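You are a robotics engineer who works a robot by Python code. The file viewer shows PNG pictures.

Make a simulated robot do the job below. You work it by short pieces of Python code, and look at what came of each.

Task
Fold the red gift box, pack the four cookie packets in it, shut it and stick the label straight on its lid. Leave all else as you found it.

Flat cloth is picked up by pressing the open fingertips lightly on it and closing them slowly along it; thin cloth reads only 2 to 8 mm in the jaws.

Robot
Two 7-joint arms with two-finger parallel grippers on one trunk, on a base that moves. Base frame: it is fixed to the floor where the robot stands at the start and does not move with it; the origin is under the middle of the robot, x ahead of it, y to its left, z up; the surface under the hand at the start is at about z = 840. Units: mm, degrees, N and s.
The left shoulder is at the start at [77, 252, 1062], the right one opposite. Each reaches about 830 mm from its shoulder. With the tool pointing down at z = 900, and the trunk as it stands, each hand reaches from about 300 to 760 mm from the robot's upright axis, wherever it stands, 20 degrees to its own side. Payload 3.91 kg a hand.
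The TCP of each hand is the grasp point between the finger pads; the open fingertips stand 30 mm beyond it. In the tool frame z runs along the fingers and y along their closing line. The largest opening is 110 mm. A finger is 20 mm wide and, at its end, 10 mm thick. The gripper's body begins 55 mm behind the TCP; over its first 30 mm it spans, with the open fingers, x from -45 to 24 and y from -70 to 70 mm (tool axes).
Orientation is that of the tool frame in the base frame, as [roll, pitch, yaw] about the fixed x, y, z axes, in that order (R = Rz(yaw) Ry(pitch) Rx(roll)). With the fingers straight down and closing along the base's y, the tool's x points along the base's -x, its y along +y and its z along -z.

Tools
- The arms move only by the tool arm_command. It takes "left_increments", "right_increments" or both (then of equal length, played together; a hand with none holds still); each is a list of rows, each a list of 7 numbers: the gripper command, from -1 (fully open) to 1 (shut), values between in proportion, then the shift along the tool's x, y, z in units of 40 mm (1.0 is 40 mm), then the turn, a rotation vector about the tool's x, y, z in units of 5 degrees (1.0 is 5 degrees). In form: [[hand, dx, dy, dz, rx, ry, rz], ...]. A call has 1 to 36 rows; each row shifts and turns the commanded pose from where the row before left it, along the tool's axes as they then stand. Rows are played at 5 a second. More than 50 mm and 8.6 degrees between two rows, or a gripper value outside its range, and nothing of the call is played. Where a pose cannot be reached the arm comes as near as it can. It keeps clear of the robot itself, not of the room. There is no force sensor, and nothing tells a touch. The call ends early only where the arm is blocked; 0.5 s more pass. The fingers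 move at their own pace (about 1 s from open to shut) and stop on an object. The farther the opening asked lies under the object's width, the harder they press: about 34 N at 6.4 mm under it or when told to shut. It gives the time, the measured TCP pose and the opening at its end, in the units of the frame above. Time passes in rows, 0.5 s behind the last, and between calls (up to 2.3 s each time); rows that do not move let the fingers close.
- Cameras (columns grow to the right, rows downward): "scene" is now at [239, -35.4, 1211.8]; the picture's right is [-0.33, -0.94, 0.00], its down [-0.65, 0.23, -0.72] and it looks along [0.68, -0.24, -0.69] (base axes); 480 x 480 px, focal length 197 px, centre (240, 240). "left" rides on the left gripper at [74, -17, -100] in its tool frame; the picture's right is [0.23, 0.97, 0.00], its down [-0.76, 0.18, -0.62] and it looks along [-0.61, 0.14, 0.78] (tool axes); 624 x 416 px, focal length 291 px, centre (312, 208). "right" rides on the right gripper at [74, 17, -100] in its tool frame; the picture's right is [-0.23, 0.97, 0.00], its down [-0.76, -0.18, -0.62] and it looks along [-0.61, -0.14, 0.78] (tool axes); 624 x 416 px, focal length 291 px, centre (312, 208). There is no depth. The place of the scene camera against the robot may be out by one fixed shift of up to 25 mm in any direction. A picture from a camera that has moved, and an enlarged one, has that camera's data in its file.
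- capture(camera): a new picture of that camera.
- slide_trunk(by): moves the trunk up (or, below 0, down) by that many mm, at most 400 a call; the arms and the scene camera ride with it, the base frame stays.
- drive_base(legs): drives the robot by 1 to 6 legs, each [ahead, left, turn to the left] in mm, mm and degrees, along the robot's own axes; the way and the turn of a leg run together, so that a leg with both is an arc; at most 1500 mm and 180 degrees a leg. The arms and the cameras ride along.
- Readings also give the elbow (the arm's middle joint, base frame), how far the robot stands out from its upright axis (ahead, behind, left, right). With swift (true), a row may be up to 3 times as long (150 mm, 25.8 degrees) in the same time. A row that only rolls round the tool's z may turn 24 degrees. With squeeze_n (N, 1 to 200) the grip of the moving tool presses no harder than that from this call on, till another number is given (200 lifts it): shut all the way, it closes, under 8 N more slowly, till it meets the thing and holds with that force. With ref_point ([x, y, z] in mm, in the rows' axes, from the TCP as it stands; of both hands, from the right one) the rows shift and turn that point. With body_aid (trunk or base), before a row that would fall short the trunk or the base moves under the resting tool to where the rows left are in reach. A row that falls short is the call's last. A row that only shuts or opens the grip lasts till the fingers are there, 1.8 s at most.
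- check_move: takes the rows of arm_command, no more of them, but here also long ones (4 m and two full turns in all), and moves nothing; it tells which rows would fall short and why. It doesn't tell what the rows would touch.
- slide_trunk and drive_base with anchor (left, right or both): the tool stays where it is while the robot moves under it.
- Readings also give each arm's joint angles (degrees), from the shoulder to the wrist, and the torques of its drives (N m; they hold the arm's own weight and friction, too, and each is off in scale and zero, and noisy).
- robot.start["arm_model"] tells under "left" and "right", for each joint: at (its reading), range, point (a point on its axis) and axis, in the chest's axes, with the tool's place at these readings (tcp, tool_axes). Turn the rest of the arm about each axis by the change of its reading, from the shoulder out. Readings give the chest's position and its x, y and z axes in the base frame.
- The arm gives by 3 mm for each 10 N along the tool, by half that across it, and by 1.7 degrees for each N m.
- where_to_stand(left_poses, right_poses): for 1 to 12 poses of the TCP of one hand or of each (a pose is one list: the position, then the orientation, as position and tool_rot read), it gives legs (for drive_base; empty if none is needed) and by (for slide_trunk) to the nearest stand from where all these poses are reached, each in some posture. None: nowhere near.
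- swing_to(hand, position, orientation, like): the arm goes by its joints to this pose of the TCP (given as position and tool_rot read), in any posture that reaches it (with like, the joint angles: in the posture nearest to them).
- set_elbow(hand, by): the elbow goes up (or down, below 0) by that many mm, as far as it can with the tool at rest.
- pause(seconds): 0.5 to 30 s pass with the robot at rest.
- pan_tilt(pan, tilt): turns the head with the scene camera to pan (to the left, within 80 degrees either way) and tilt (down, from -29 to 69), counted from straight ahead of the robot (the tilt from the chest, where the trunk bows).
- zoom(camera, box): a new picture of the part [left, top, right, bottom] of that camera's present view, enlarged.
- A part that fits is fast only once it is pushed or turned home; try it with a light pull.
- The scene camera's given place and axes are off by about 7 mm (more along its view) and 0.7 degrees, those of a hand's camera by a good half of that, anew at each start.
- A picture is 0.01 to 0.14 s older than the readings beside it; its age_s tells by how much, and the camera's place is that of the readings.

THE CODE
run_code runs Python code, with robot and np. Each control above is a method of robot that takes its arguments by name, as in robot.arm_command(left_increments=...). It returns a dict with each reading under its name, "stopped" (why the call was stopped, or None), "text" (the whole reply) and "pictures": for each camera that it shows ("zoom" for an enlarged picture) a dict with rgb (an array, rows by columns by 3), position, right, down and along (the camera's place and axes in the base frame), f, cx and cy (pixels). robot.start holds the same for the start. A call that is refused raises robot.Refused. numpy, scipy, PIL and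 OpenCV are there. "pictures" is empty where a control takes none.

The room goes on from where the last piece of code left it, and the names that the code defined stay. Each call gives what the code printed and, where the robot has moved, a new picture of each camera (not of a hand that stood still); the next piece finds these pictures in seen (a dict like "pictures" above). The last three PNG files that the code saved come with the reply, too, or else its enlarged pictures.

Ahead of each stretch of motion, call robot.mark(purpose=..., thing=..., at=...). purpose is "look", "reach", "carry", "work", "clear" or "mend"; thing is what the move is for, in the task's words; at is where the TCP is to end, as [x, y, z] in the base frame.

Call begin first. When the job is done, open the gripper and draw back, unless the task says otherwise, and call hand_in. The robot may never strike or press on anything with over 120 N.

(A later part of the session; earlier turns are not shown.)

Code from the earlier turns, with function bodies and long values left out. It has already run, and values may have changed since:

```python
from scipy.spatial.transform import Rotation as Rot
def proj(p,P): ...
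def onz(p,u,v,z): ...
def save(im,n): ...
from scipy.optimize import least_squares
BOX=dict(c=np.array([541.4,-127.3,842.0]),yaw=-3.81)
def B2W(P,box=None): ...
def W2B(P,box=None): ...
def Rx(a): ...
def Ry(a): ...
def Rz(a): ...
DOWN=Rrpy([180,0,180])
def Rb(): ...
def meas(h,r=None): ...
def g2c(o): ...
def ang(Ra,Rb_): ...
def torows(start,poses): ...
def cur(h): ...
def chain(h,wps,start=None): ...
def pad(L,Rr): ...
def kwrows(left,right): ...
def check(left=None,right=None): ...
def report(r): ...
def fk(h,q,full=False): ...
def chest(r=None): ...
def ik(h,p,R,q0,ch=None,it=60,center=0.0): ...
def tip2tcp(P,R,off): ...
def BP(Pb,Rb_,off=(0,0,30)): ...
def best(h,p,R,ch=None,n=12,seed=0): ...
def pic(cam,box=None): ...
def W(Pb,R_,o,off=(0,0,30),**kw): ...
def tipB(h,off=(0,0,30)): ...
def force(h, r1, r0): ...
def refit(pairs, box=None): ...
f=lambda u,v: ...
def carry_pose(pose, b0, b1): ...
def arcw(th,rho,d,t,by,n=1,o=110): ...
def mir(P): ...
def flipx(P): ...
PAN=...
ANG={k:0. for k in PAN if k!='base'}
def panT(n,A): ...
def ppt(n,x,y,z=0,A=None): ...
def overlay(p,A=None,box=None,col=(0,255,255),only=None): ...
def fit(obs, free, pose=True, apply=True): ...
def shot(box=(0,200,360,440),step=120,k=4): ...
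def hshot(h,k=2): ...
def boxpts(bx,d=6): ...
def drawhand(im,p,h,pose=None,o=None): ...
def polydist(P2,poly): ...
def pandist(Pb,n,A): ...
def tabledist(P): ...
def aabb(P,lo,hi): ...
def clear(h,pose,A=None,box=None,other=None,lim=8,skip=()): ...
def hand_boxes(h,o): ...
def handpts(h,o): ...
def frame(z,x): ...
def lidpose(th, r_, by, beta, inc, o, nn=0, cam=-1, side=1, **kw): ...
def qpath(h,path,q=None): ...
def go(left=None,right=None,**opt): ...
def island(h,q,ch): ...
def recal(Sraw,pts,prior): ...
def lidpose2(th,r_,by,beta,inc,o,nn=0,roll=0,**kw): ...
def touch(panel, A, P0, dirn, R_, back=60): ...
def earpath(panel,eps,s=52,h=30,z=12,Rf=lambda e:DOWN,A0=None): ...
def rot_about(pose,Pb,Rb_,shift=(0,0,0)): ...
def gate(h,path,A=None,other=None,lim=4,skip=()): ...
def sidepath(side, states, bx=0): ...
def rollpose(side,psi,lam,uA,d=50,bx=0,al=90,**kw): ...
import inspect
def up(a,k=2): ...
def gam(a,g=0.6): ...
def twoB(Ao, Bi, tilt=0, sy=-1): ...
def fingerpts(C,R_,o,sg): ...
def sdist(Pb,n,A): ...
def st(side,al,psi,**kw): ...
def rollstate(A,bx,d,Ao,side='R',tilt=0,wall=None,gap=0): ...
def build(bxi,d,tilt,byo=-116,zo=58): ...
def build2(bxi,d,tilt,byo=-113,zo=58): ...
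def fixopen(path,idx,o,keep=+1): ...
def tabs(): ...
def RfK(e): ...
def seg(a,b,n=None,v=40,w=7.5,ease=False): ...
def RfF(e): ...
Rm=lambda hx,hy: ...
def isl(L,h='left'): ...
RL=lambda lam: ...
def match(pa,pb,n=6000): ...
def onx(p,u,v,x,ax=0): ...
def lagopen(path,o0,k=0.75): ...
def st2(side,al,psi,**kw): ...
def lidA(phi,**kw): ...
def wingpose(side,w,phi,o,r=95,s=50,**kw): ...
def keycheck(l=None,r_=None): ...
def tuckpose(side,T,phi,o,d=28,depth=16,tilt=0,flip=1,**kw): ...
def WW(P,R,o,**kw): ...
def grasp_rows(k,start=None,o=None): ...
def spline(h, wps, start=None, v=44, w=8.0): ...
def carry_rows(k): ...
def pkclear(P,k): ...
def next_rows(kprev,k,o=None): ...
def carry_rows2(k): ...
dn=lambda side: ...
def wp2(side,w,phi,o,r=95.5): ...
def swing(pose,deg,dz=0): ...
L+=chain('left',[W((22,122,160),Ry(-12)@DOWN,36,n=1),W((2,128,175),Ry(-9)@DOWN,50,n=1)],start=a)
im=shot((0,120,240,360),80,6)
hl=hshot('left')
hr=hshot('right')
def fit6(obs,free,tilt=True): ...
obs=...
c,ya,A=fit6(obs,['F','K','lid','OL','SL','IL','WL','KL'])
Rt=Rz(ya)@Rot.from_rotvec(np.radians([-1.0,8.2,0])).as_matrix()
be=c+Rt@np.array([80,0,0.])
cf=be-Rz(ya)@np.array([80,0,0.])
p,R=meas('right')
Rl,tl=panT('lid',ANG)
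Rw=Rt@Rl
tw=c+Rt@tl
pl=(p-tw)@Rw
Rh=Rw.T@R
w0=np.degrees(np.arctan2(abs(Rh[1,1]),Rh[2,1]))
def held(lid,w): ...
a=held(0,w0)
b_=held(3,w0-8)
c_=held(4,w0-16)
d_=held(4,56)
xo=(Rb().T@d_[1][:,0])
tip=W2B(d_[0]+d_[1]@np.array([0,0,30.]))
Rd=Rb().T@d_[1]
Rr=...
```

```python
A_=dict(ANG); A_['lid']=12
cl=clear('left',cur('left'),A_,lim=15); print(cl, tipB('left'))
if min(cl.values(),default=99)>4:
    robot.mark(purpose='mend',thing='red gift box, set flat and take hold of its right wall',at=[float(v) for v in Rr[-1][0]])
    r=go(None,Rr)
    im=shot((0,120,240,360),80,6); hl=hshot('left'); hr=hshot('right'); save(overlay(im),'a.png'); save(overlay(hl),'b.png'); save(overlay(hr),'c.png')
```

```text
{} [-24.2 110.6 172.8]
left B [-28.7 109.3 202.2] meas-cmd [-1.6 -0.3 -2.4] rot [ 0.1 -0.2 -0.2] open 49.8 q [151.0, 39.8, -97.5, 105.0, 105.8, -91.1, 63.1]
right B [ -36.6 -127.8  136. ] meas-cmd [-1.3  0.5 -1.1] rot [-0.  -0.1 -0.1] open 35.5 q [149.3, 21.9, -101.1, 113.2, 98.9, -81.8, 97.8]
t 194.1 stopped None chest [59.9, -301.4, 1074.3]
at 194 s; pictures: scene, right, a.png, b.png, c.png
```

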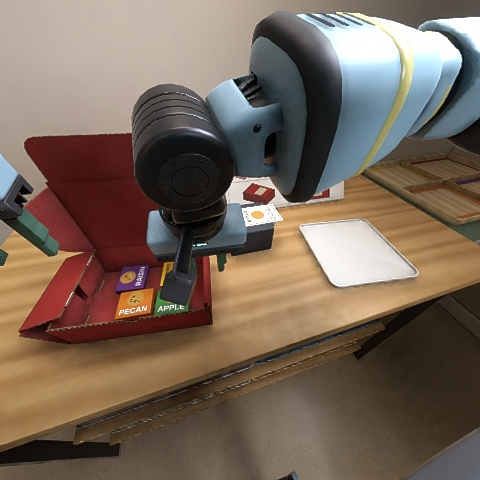

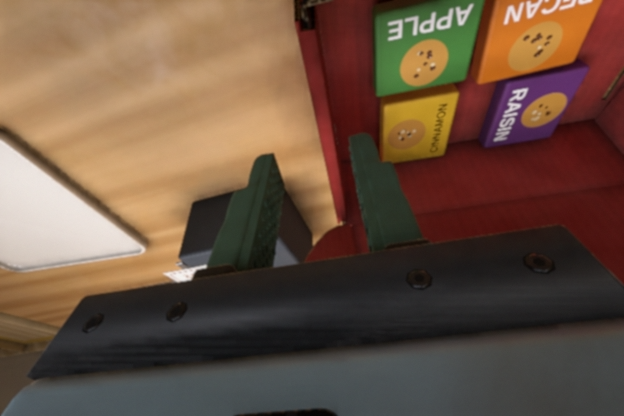

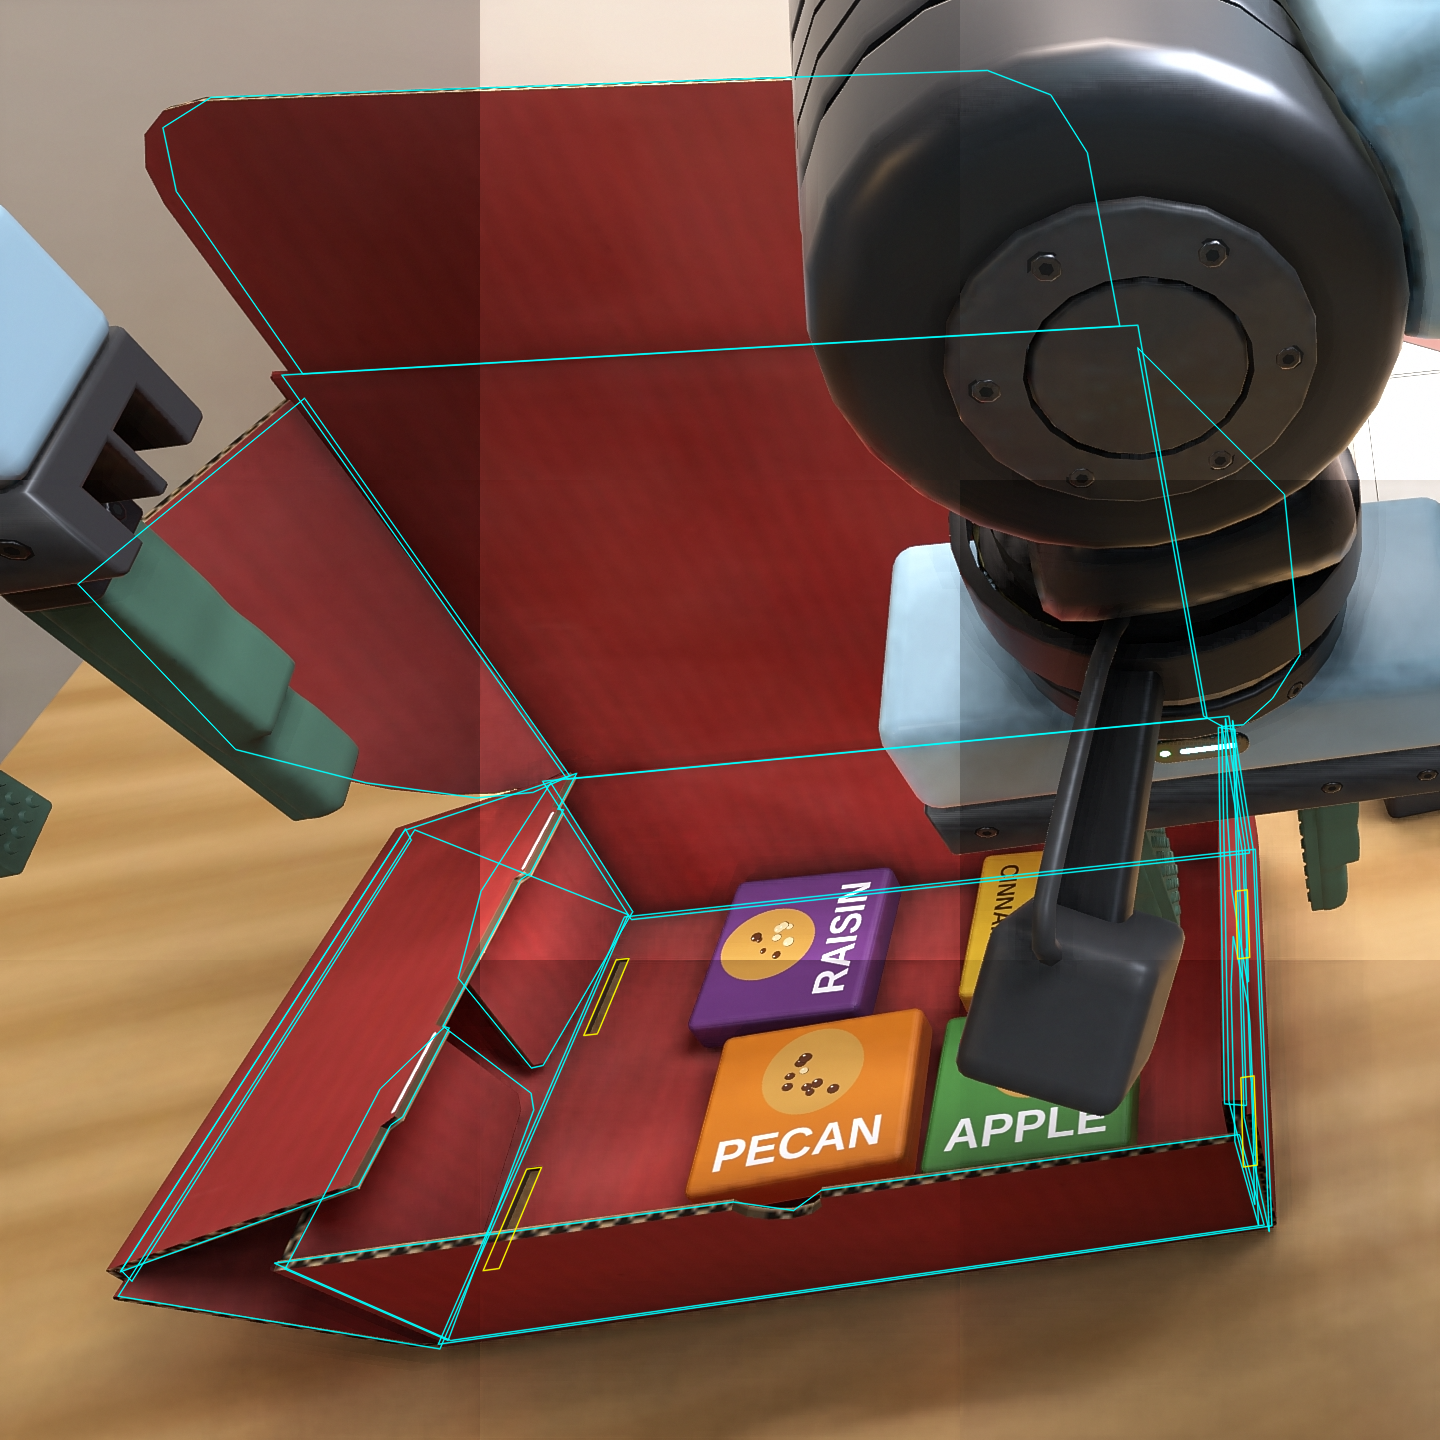

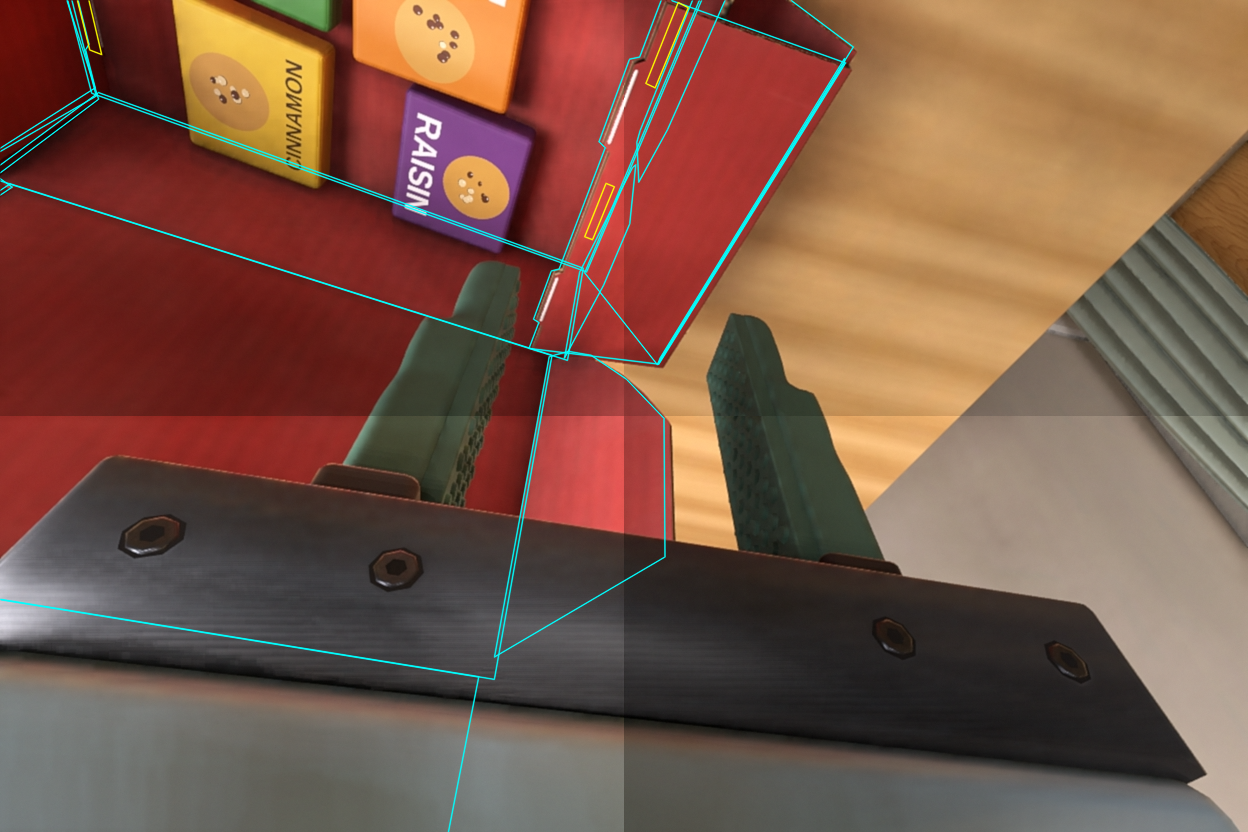

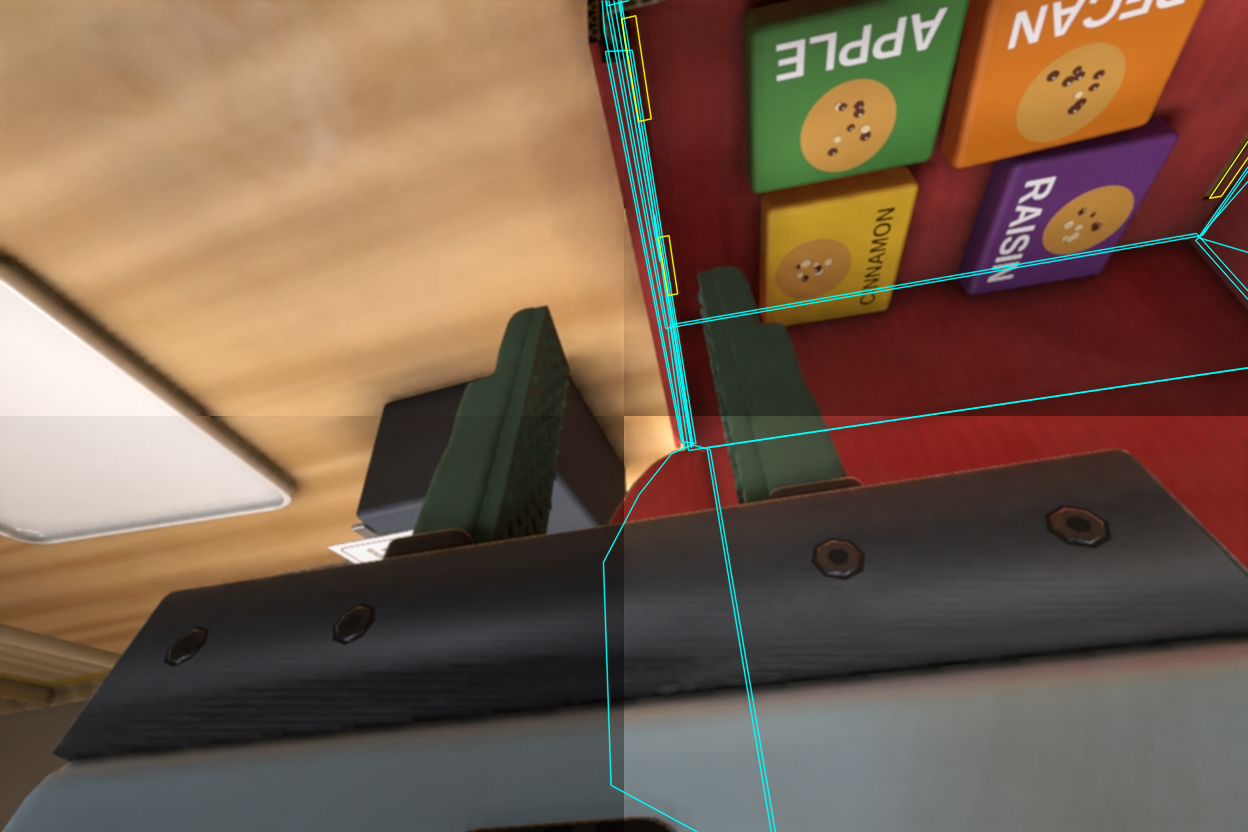

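```python
for n_,pp in dict(raisin=[(745,878),(892,868),(868,1003),(690,1025)],pecan=[(725,1040),(922,1010),(688,1190),(897,1170)],cinn=[(987,857),(962,990)]).items():
    print(n_,[W2B(onz(im,u,v,860))[:2].round(0).tolist() for u,v in pp])
print([W2B(onz(hl,u,v,860))[:2].round(0).tolist() for u,v in [(534,126),(501,252),(393,215),(408,90)]])
Rq=Ry(-14)@DOWN
Rr=chain('right',[W((-26,-121.5,80),Rq,28,n=1),W((-19,-120.5,42),Rq,24,n=1),W((-13,-120.5,11),Rq,22,n=1),W((-13,-120.5,11),Rq,2,n=1),W((-13,-120.5,11),Rq,2,n=1)])
BOX0=dict(c=BOX['c'].copy(),yaw=BOX['yaw']); BOX1=dict(c=np.array([520,-255,842.3]),yaw=0.0)
e=carry_pose(Rr[-1],BOX0,BOX1); Rr+=seg(Rr[-1],(e[0],e[1],2.0),n=3)
for i,w_ in enumerate(Rr[:5]): print(i,clear('right',w_,ANG,lim=5))
print(clear('left',cur('left'),ANG,box=BOX1,lim=15))
robot.mark(purpose='mend',thing='red gift box, hold it and turn it straight',at=[float(v) for v in Rr[-1][0]])
r=go(None,Rr,squeeze_n=200)
BOX.update(c=BOX1['c'].copy(),yaw=0.0)
im=shot((0,200,240,360),80,6); hl=hshot('left'); save(overlay(im),'a.png'); save(overlay(hl),'b.png')
```

```text
raisin [[77.0, 71.0], [74.0, 16.0], [12.0, 13.0], [12.0, 72.0]]
pecan [[4.0, 58.0], [7.0, -6.0], [-50.0, 54.0], [-52.0, -8.0]]
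cinn [[75.0, -20.0], [13.0, -19.0]]
[[5.0, 73.0], [74.0, 74.0], [75.0, 19.0], [11.0, 19.0]]
0 {}
1 {}
2 {}
3 {'tip-FR': 0.0, 'tip-OR': 0.1, 'tip-IR': 0.0, 'fing-FR': 0.0, 'fing-OR': 0.2, 'fing-SR': 0.0, 'fing-IR': 0.0}
4 {'tip-FR': 0.0, 'tip-OR': 0.1, 'tip-IR': 0.0, 'fing-FR': 0.0, 'fing-OR': 0.2, 'fing-SR': 0.0, 'fing-IR': 0.0}
{}
left B [-28.6 109.3 202.1] meas-cmd [-1.5 -0.2 -2.5] rot [ 0.1 -0.2 -0.2] open 49.8 q [151.9, 39.7, -98.5, 105.0, 106.3, -90.4, 62.9]
right B [  12.5 -139.1   40.1] meas-cmd [-0.4  0.3 -0. ] rot [ 0.1 -0.   0. ] open 8.8 q [140.3, 23.9, -110.2, 110.0, 87.1, -71.2, 85.9]
t 196.7 stopped None chest [59.9, -301.4, 1074.3]
at 197 s; pictures: scene, right, a.png, b.png
```

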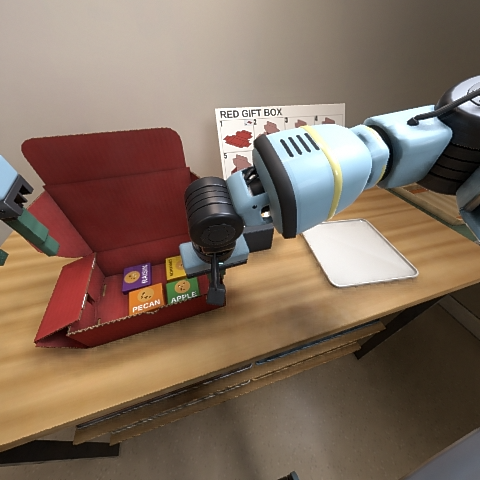

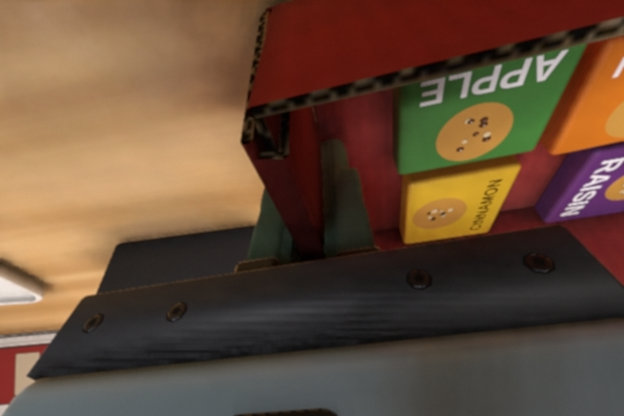

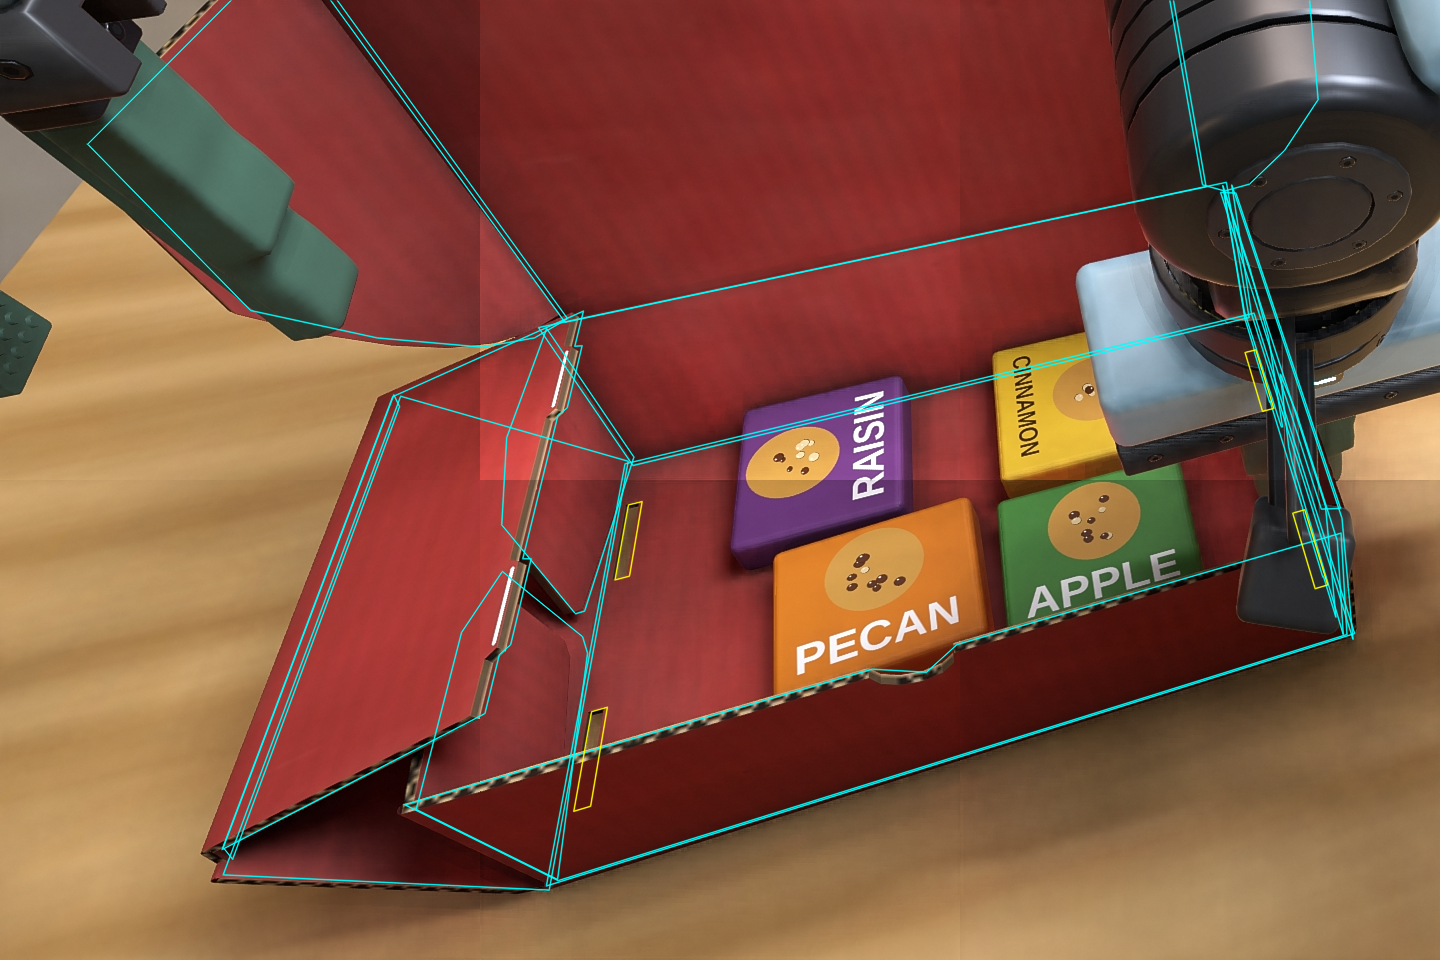

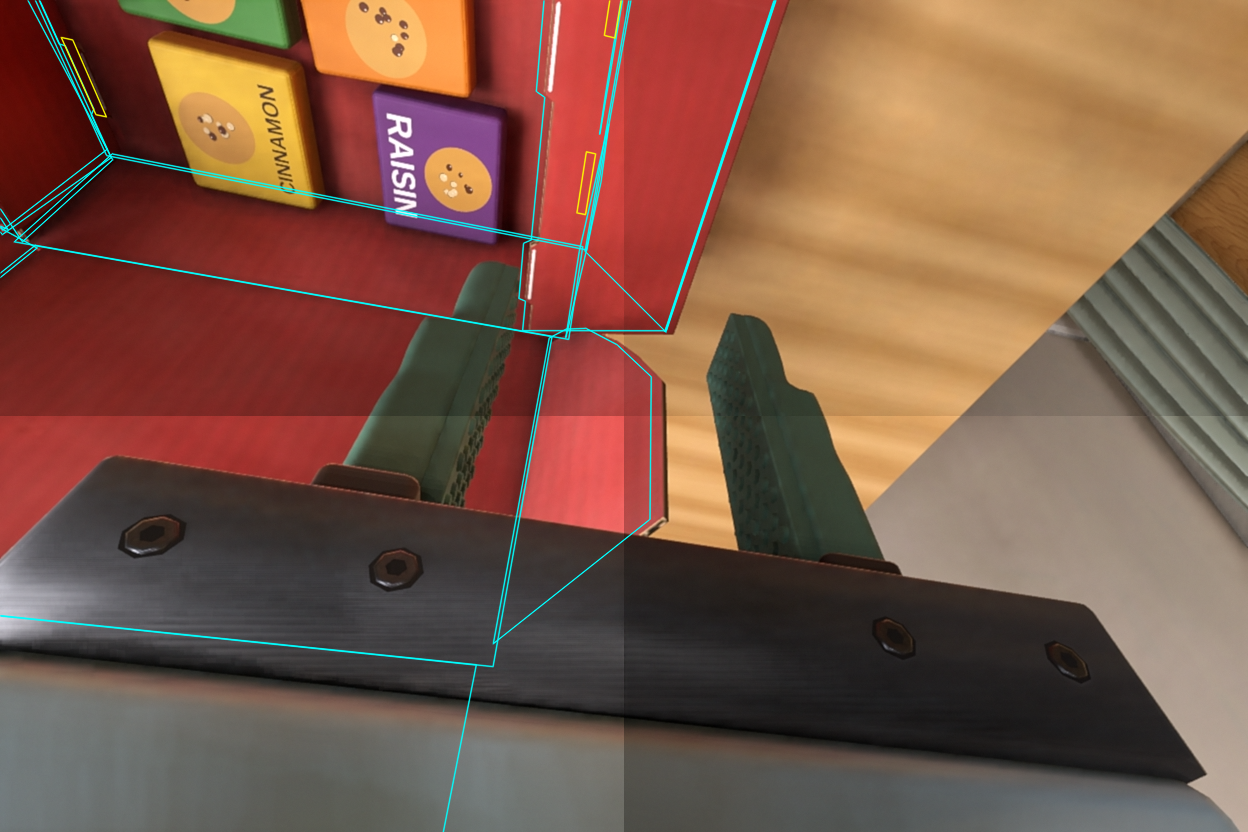

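```python
ANG.update(OL=50.5,WL=48,WR=50,KL=88,FL=86); BOX['c']=np.array([520,-254.3,842.3])
Rn=Rx(8)@Ry(-14)@DOWN; print(Rn[:,2].round(2))
N=spline('left',[W((0,90,130),Rx(4)@Ry(-12)@DOWN,10),W((20,76,85),Rn,0),W((31,82,42),Rn,0)],v=38)
N+=chain('left',[W((39,87,7),Rn,0,n=1),W((39,78,6),Rn,0,n=1),W((39,70,6),Rn,0,n=1),W((37,73,14),Rn,0,n=1)],start=N[-1])
def outer(al,h=58,lam=33,o=60,bx=0,gap=0):
    A=dict(ANG); A['OL']=al; Q=ppt('OL',bx,123+h,-2.7-gap,A); R_=RL(lam)
    return W(Q-R_[:,1]*o/2,R_,o,n=1),A
G=spline('left',[W((26,70,60),Rn,0),W((8,82,112),Ry(-8)@DOWN,25),W((0,130,116),RL(15),55),W((0,168,88),RL(30),60),outer(50,54,gap=12)[0]],start=N[-1],v=38)
sts=[outer(a) for a in(56,66,75,83,89.5)]
Pu=chain('left',[s_[0] for s_ in sts],start=G[-1])
oth=(*meas('right'),9)
for i,w_ in enumerate(N+G): print(i,W2B(w_[0]+w_[1]@np.array([0,0,30.])).round(0),round(w_[2]),clear('left',w_,ANG,other=oth,lim=9))
for w_,A in sts: print(A['OL'],clear('left',w_,A,other=oth,lim=9))
r=check(N+G+Pu,None)
```

```text
[ 0.24  0.14 -0.96]
0 [ -6. 106. 153.] 30 {}
1 [  0.  90. 129.] 10 {}
2 [ 12.  78. 102.] 4 {}
3 [24. 76. 73.] 0 {}
4 [31. 82. 42.] 0 {'fing-IL': 7.1}
5 [39. 87.  7.] 0 {'tip-base': 2.9, 'tip-table': 5.7, 'fing-IL': 7.0, 'rail-IL': 2.3}
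6 [39. 78.  6.] 0 {'tip-base': 1.9, 'tip-table': 4.7, 'rail-IL': 1.4}
7 [39. 70.  6.] 0 {'tip-base': 1.9, 'tip-table': 4.7, 'rail-IL': 1.9}
8 [37. 73. 14.] 0 {}
9 [28. 70. 51.] 0 {}
10 [16. 73. 92.] 12 {}
11 [  7.  85. 113.] 28 {}
12 [  2. 108. 115.] 43 {}
13 [  0. 133. 116.] 55 {'xbox-WL': 7.1}
14 [  0. 159. 104.] 58 {}
15 [  0. 167.  82.] 60 {}
16 [  0. 143.  48.] 60 {'tip-KL': 4.8, 'tip-FL': 6.9, 'tip-IL': 0.0, 'fing-IL': 8.1}
56 {'tip-OL': 0.0, 'tip-SL': 0.8, 'tip-IL': 0.0, 'fing-SL': 6.4, 'fing-IL': 7.8}
66 {'tip-OL': 0.0, 'tip-SL': 3.5, 'tip-IL': 7.1, 'fing-SL': 8.8, 'xbox-WL': 4.0}
75 {'tip-OL': 0.0, 'tip-SL': 6.2, 'xbox-WL': 0.0}
83 {'tip-KL': 7.5, 'tip-FL': 4.9, 'tip-OL': 0.0, 'tip-SL': 8.2, 'xbox-WL': 0.0}
89.5 {'tip-KL': 0.9, 'tip-FL': 0.0, 'tip-OL': 0.0, 'xbox-WL': 0.0}
every row is in reach
at 197 s; pictures: scene
```

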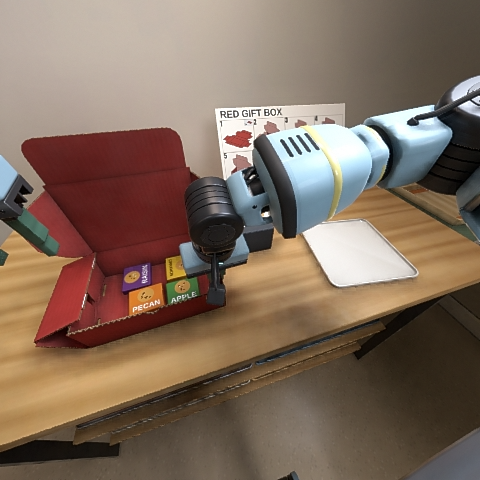

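```python
import inspect
print(BOX)
print(tipB('left') if True else None)
```

```text
{'c': array([ 520. , -254.3,  842.3]), 'yaw': 0.0}
[-10.2 130.8 172.5]
at 197 s; pictures: none, as the robot has not moved
```

```python
a=shot((0,120,240,360),80,6)
print(type(a), a.keys() if hasattr(a,'keys') else None)
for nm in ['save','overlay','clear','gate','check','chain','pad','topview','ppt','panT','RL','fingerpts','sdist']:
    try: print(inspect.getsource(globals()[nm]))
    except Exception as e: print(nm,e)
print(ANG)
```

```text
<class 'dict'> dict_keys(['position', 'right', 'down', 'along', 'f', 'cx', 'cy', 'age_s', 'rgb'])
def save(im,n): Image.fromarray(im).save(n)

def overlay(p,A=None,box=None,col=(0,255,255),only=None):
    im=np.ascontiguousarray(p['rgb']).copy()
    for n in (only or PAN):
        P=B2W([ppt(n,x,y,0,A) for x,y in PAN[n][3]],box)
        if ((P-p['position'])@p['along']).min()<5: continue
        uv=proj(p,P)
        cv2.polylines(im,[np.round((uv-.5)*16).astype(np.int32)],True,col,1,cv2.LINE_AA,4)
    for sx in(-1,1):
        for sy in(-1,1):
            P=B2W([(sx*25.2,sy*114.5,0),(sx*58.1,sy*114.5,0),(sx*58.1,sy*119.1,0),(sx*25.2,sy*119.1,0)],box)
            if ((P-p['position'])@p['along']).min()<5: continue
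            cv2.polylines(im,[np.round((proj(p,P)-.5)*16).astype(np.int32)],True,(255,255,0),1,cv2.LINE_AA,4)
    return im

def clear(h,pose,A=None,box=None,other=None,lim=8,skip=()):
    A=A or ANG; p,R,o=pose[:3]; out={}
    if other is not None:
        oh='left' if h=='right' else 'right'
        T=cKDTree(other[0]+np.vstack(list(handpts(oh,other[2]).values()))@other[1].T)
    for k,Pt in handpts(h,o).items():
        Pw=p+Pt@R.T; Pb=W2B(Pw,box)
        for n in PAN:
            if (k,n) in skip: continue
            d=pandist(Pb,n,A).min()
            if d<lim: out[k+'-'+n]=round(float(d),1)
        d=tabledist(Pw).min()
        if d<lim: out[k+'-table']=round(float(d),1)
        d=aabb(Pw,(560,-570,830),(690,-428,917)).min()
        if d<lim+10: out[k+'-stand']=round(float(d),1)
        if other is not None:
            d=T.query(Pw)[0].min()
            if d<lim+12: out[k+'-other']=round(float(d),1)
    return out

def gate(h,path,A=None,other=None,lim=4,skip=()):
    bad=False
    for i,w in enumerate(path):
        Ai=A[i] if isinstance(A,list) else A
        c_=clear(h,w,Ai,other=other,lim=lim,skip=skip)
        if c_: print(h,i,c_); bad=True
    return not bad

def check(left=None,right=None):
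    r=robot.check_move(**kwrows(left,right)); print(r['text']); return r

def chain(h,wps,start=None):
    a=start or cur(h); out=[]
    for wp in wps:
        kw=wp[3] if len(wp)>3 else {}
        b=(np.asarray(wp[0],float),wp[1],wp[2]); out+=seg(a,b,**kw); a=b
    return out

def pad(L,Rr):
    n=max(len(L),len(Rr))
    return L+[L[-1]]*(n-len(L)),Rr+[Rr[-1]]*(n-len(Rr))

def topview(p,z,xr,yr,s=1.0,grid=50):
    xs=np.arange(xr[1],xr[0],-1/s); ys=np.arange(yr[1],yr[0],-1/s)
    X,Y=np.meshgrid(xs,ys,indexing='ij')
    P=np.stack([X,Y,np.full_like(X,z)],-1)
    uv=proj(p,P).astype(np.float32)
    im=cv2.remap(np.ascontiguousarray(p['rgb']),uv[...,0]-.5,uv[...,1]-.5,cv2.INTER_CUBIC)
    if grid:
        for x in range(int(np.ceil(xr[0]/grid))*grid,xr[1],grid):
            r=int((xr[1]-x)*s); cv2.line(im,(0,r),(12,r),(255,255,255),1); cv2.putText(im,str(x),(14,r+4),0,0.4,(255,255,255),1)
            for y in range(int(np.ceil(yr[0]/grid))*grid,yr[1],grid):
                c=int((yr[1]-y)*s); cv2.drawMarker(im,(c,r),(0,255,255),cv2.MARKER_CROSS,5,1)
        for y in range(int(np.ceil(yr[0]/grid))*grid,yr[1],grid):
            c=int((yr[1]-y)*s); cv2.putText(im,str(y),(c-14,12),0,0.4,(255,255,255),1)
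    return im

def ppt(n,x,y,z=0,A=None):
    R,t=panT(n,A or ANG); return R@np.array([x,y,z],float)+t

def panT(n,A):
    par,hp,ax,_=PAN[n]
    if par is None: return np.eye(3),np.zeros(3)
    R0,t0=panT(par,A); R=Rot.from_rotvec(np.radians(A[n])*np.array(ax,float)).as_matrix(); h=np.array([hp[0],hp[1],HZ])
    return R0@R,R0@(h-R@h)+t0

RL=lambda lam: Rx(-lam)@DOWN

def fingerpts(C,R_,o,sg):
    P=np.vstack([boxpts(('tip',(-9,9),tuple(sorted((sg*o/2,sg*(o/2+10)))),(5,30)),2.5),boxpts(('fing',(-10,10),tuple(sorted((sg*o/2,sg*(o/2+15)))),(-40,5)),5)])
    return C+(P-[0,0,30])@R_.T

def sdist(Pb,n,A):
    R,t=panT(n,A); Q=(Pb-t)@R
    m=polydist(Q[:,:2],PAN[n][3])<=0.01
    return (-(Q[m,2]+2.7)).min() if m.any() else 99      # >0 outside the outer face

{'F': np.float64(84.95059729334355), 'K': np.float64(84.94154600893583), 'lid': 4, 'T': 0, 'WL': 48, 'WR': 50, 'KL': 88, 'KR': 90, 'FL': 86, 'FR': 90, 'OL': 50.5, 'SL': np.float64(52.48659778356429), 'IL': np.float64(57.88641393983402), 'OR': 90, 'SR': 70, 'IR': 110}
at 197 s; pictures: 1142_zoom.png, 1143_zoom.png, 1144_zoom.png
```

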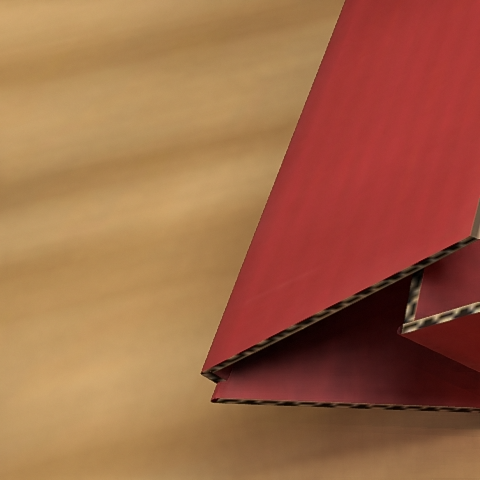

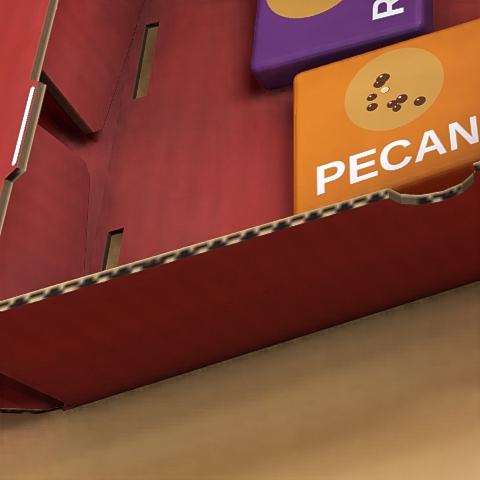

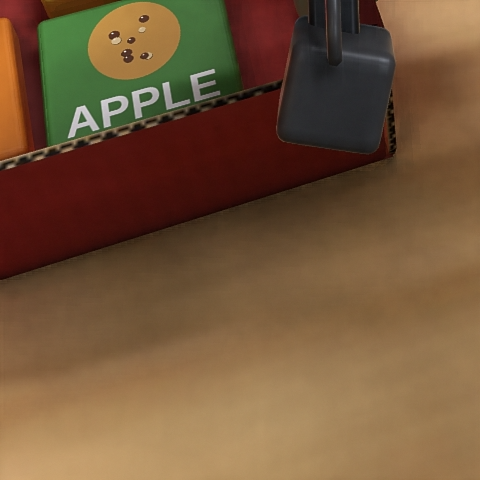

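```python
save(overlay(a),'a.png')
hl=hshot('left'); save(overlay(hl),'b.png')
print(N if 'N' in globals() else None)
for w_ in N: print(np.round(W2B(w_[0]+w_[1]@[0,0,30]),1),w_[2])
print('G');
for w_ in G: print(np.round(W2B(w_[0]+w_[1]@[0,0,30]),1),w_[2])
print('Pu');
for w_ in Pu: print(np.round(W2B(w_[0]+w_[1]@[0,0,30]),1),w_[2])
for n in PAN: print(n,PAN[n][:3],np.round(PAN[n][3],1).tolist())
```

```text
[(array([ 508.81, -148.88, 1025.16]), array([[-0.98,  0.01,  0.18],
       [ 0.02,  1.  ,  0.03],
       [-0.18,  0.04, -0.98]]), 29.7078499333706), (array([ 513.93, -166.73, 1000.84]), array([[-0.98,  0.  ,  0.21],
       [ 0.01,  1.  ,  0.07],
       [-0.21,  0.07, -0.98]]), 9.822709116840201), (array([ 525.52, -179.33,  973.46]), array([[-0.97,  0.  ,  0.23],
       [ 0.03,  0.99,  0.11],
       [-0.23,  0.11, -0.97]]), 3.6655768456921107), (array([ 536.37, -182.04,  944.11]), array([[-0.97,  0.  ,  0.24],
       [ 0.03,  0.99,  0.14],
       [-0.24,  0.14, -0.96]]), 0.0), (array([ 543.74, -176.35,  913.13]), array([[-0.97,  0.  ,  0.24],
       [ 0.03,  0.99,  0.14],
       [-0.24,  0.14, -0.96]]), 0.0), (array([ 551.74, -171.35,  878.13]), array([[-0.97,  0.  ,  0.24],
       [ 0.03,  0.99,  0.14],
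       [-0.24,  0.14, -0.96]]), 0.0), (array([ 551.74, -180.35,  877.13]), array([[-0.97,  0.  ,  0.24],
       [ 0.03,  0.99,  0.14],
       [-0.24,  0.14, -0.96]]), 0.0), (array([ 551.74, -188.35,  877.13]), array([[-0.97,  0.  ,  0.24],
       [ 0.03,  0.99,  0.14],
       [-0.24,  0.14, -0.96]]), 0.0), (array([ 549.74, -185.35,  885.13]), array([[-0.97,  0.  ,  0.24],
       [ 0.03,  0.99,  0.14],
       [-0.24,  0.14, -0.96]]), 0.0)]
[ -5.7 106.4 153.4] 29.7078499333706
[  0.2  89.6 129.3] 9.822709116840201
[ 12.4  78.3 102.1] 3.6655768456921107
[23.6 76.3 73. ] 0.0
[31. 82. 42.] 0.0
[39. 87.  7.] 0.0
[39. 78.  6.] 0.0
[39. 70.  6.] 0.0
[37. 73. 14.] 0.0
G
[28.3 70.  51. ] 0.0
[15.9 73.2 92. ] 12.47563117717269
[  6.8  85.4 112.7] 28.45790250295771
[  2.5 108.  114.8] 42.576610557055055
[  0.  132.7 115.9] 55.32002394813271
[  0.  159.3 103.7] 57.98520125715425
[  0.  166.8  82. ] 60.0
[  0.  143.   47.9] 60.0
Pu
[  0.  131.7  62.5] 60.0
[  0.  123.   67.6] 60.0
[  0.  114.5  70.9] 60.0
[  0.  106.6  72.7] 60.0
[  0.  100.   73.3] 60.0
base (None, None, None) [[-79, -123], [79, -123], [79, 123], [-79, 123]]
F ('base', (-79, 0), (0, 1, 0)) [[-79.0, -120.5], [-151.8, -120.5], [-151.8, -11.0], [-141.0, 0.0], [-151.8, 11.0], [-151.8, 120.5], [-79.0, 120.5]]
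K ('base', (79, 0), (0, -1, 0)) [[79.0, -120.5], [151.5, -120.5], [151.5, 120.5], [79.0, 120.5]]
lid ('K', (151.5, 0), (0, -1, 0)) [[151.5, -112.4], [305.0, -112.4], [305.0, 112.4], [151.5, 112.4]]
T ('lid', (305, 0), (0, -1, 0)) [[305.0, -107.3], [352.0, -107.3], [366.0, -101.0], [372.0, -87.0], [372.0, 87.0], [366.0, 101.0], [352.0, 107.3], [305.0, 107.3]]
WL ('lid', (0, 112), (1, 0, 0)) [[152.5, 112.0], [155.0, 124.0], [165.0, 138.0], [190.0, 158.0], [219.2, 175.7], [276.4, 175.7], [298.0, 112.0]]
WR ('lid', (0, -112), (-1, 0, 0)) [[152.5, -112.0], [155.0, -124.0], [165.0, -138.0], [190.0, -158.0], [219.2, -175.7], [276.4, -175.7], [298.0, -112.0]]
KL ('K', (0, 120), (1, 0, 0)) [[82.3, 120.0], [82.3, 191.0], [86.5, 195.0], [133.8, 195.0], [146.4, 169.5], [149.7, 120.0]]
KR ('K', (0, -120), (-1, 0, 0)) [[82.3, -120.0], [82.3, -191.0], [86.5, -195.0], [133.8, -195.0], [146.4, -169.5], [149.7, -120.0]]
FL ('F', (0, 120), (1, 0, 0)) [[-82.3, 120.0], [-82.3, 191.0], [-86.5, 195.0], [-133.8, 195.0], [-146.4, 169.5], [-149.7, 120.0]]
FR ('F', (0, -120), (-1, 0, 0)) [[-82.3, -120.0], [-82.3, -191.0], [-86.5, -195.0], [-133.8, -195.0], [-146.4, -169.5], [-149.7, -120.0]]
OL ('base', (0, 123), (1, 0, 0)) [[-80.3, 123.0], [-80.3, 196.8], [80.3, 196.8], [80.3, 123.0]]
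SL ('OL', (0, 196.8), (1, 0, 0)) [[-76.2, 196.8], [-76.0, 203.0], [76.0, 203.0], [76.2, 196.8]]
IL ('SL', (0, 203), (1, 0, 0)) [[-76.0, 203.0], [-73.1, 274.1], [-56.5, 274.1], [-55.0, 277.0], [-28.0, 277.0], [-26.5, 274.1], [26.5, 274.1], [28.0, 277.0], [55.0, 277.0], [56.5, 274.1], [73.1, 274.1], [76.0, 203.0]]
OR ('base', (0, -123), (-1, 0, 0)) [[-80.3, -123.0], [-80.3, -196.8], [80.3, -196.8], [80.3, -123.0]]
SR ('OR', (0, -196.8), (-1, 0, 0)) [[-76.2, -196.8], [-76.0, -203.0], [76.0, -203.0], [76.2, -196.8]]
IR ('SR', (0, -203), (-1, 0, 0)) [[-76.0, -203.0], [-73.1, -274.1], [-56.5, -274.1], [-55.0, -277.0], [-28.0, -277.0], [-26.5, -274.1], [26.5, -274.1], [28.0, -277.0], [55.0, -277.0], [56.5, -274.1], [73.1, -274.1], [76.0, -203.0]]
at 197 s; pictures: a.png, b.png
```

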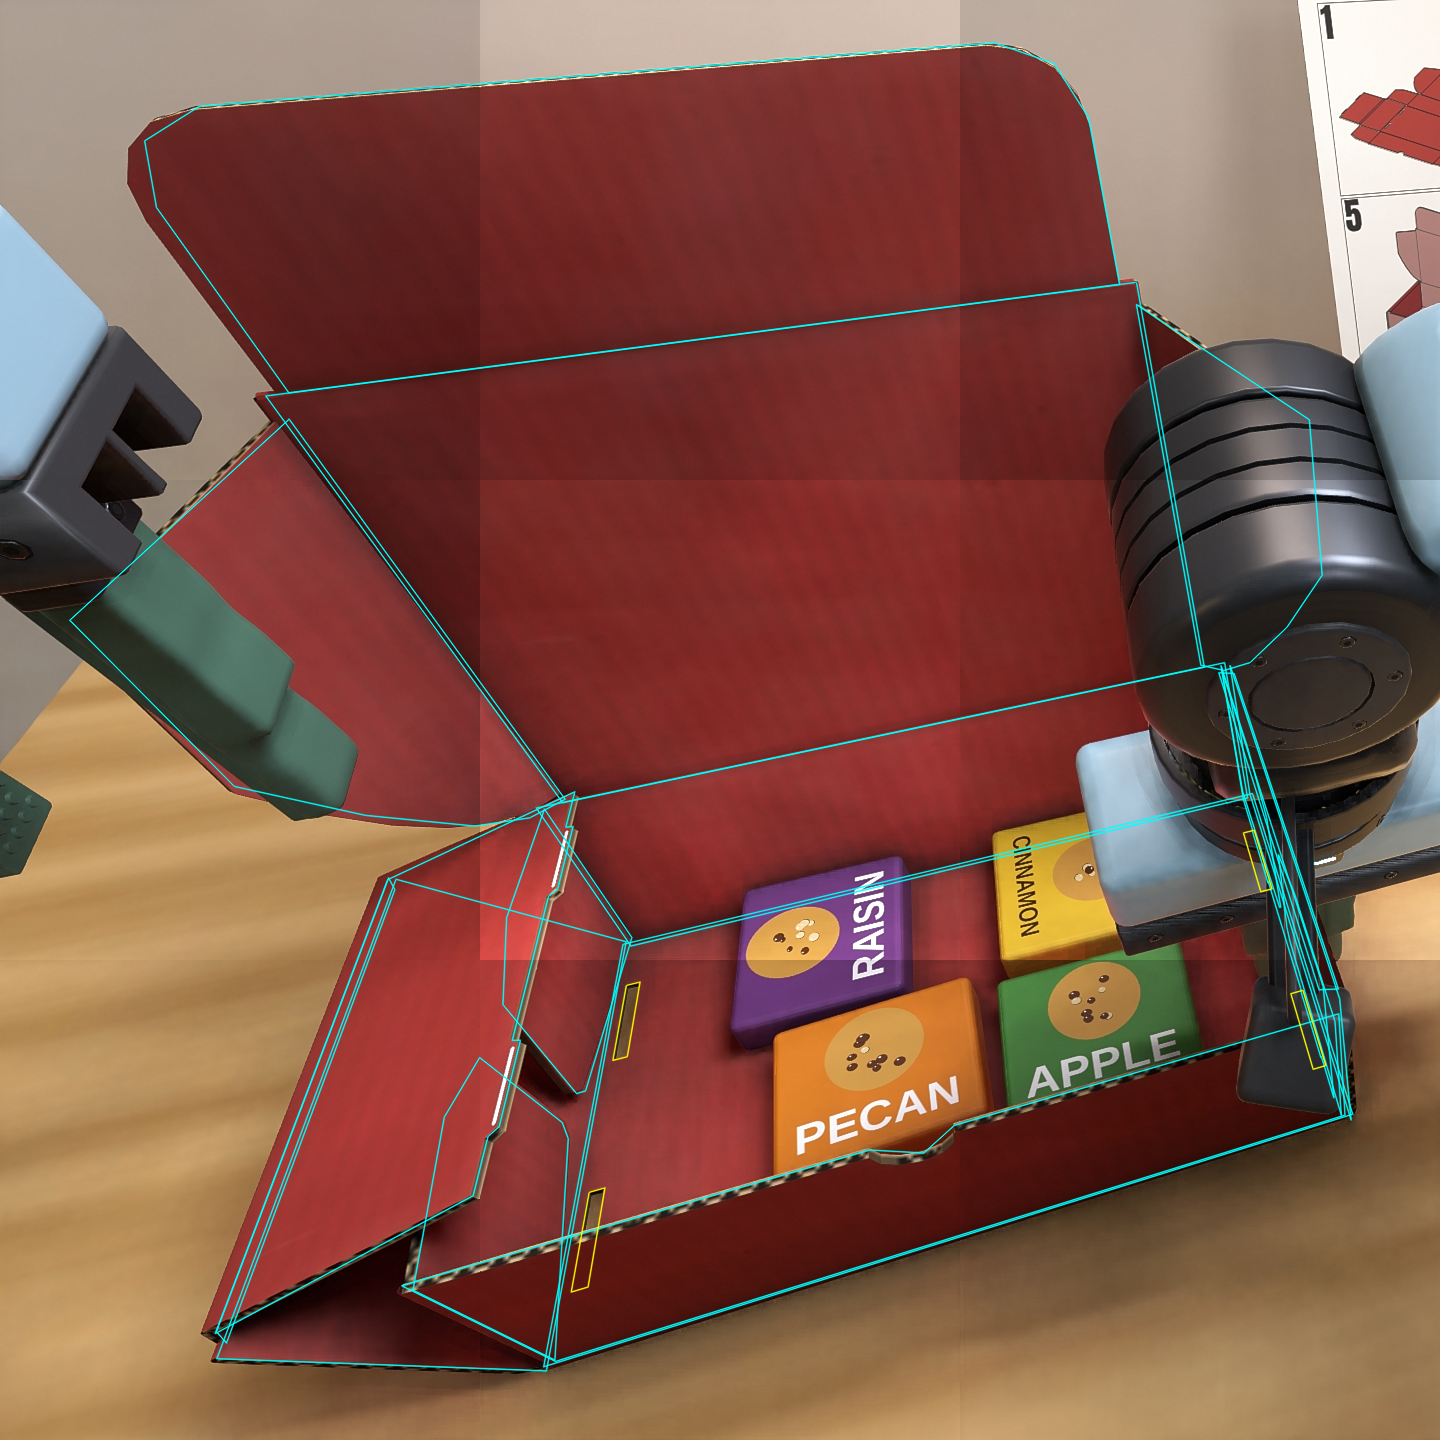

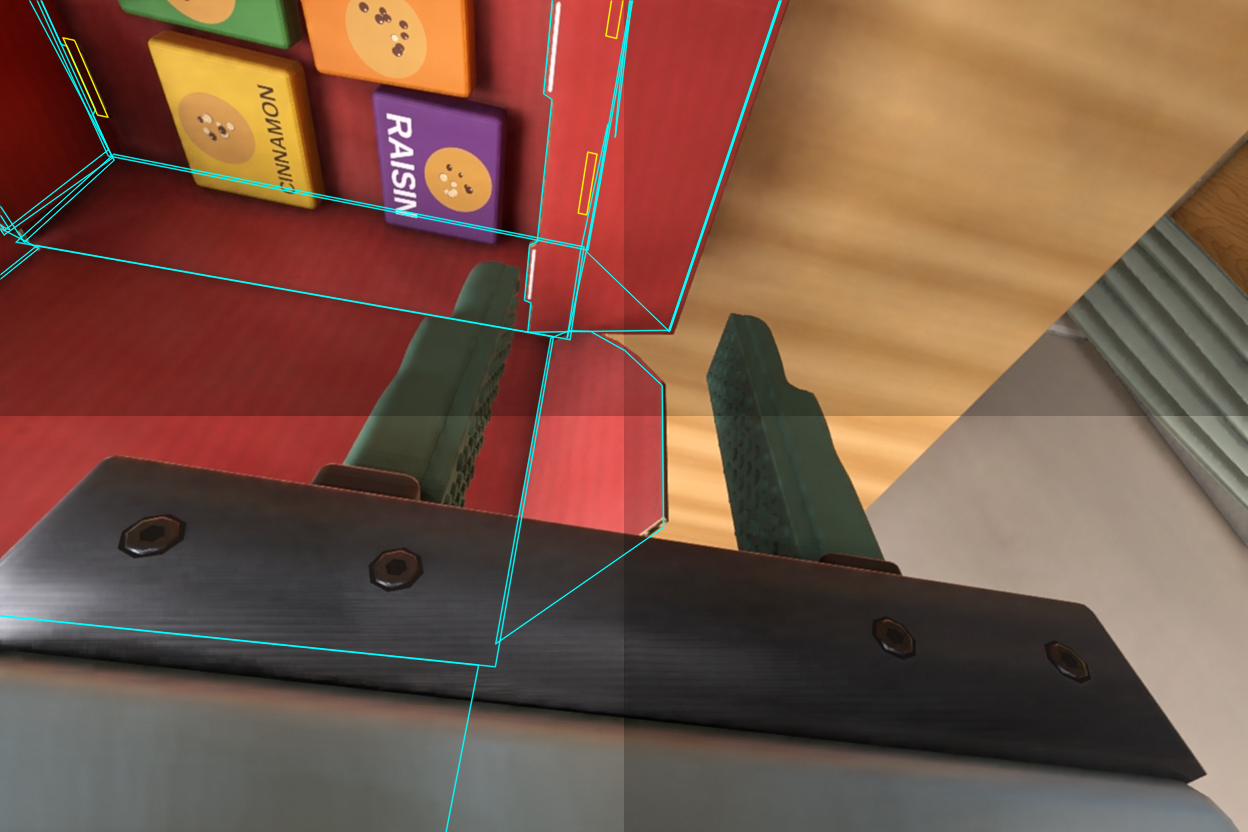

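```python
Rn=Rx(8)@Ry(-14)@DOWN
N=spline('left',[W((4,84,122),Rx(5)@Ry(-13)@DOWN,6),W((23,75,76),Rn,0),W((31,81,44),Rn,0),W((39,86.5,10),Rn,0)],v=38)
N+=chain('left',[W((39,78,9.5),Rn,0,n=1),W((39,69.5,9.5),Rn,0,n=1),W((37,72,17),Rn,0,n=1)],start=N[-1])
oth=cur('right')
gate('left',N,other=oth,lim=5)
print(hand_boxes('left',0))
bxo=-24
o1,A1=outer(50.5,h=60,lam=45,o=60,bx=bxo,gap=6)
print('first contact',np.round(W2B(o1[0]+o1[1]@[0,0,30]),1), clear('left',o1,A1,lim=8))
for al,lam in[(50.5,45),(60,42),(70,38),(80,35),(89.5,33)]:
    o_,A_=outer(al,h=58,lam=lam,o=60,bx=bxo); print(al,np.round(W2B(o_[0]+o_[1]@[0,0,30]),1),clear('left',o_,A_,lim=8,other=oth))
```

```text
left 5 {'rail-IL': 4.2}
left 6 {'rail-IL': 4.7}
[('tip', (-10, 10), (-10.0, 0.0), (5, 30)), ('fing', (-10, 10), (-15.0, 0.0), (-68, 5)), ('tip', (-10, 10), (0.0, 10.0), (5, 30)), ('fing', (-10, 10), (0.0, 15.0), (-68, 5)), ('rail', (-21, 21), (-57, 57), (-75, -55)), ('house', (-24, 24), (-56, 56), (-108, -75)), ('xbox', (-45, -24), (-17, 17), (-102, -62)), ('cam', (64, 94), (-32, -2), (-122, -92)), ('strut', (35, 75), (-12, 12), (-145, -112))]
first contact [-24.  145.9  61.6] {'tip-OL': 6.0, 'tip-IL': 3.6}
50.5 [-24.  140.   63.9] {'tip-OL': 0.0, 'tip-SL': 2.5, 'tip-IL': 3.8}
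60 [-24.  131.2  68.5] {'tip-OL': 0.0, 'tip-SL': 4.4}
70 [-24.  120.8  71.4] {'tip-OL': 0.0, 'tip-SL': 6.2}
80 [-24.  110.2  73. ] {'tip-OL': 0.0, 'tip-SL': 7.9}
89.5 [-24.  100.   73.3] {'tip-FL': 0.0, 'tip-OL': 0.0}
at 197 s; pictures: none, as the robot has not moved
```

```python
pre=(o1[0]-o1[1][:,2]*28+np.array([0,3,-1.]),o1[1],60)
G=spline('left',[W((27,70,56),Rn,0),W((10,74,97),Rx(2)@Ry(-12)@DOWN,12),W((-14,112,120),Rx(-18)@Ry(-5)@DOWN,45),W((-24,158,108),RL(40),60),pre],start=N[-1],v=42)
G+=[o1[:3]]
gate('left',G,other=oth,lim=6)
Pu=[];As=[]
for al,lam in[(57,43),(66,40),(75,37),(83,34.5),(89.5,33)]:
    o_,A_=outer(al,h=58,lam=lam,o=60,bx=bxo); Pu.append(o_[:3]); As.append(A_)
gate('left',Pu,A=As,other=oth,lim=5)
for w_ in G: print(np.round(W2B(w_[0]+w_[1]@[0,0,30]),1),round(w_[2]))
keycheck(N+G+Pu)
print(len(N),len(G),len(Pu))
```

```text
left 9 {'tip-IL': 3.6}
left 0 {'tip-OL': 0.0, 'tip-SL': 3.8}
left 1 {'tip-OL': 0.0}
left 2 {'tip-OL': 0.0}
left 3 {'tip-OL': 0.0}
left 4 {'tip-FL': 0.0, 'tip-OL': 0.0}
[27.5 70.  54.3] 0
[12.6 72.8 92.6] 10
[  1.8  80.7 106.6] 21
[ -7.   95.  115.6] 32
[-13.5 110.6 119.9] 44
[-17.9 125.3 119.7] 49
[-21.6 140.8 116.2] 54
[-23.8 155.7 109.5] 59
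[-24.  168.7  80.4] 60
[-24.  145.9  61.6] 60
    every row is in reach
9 10 5
at 197 s; pictures: scene
```

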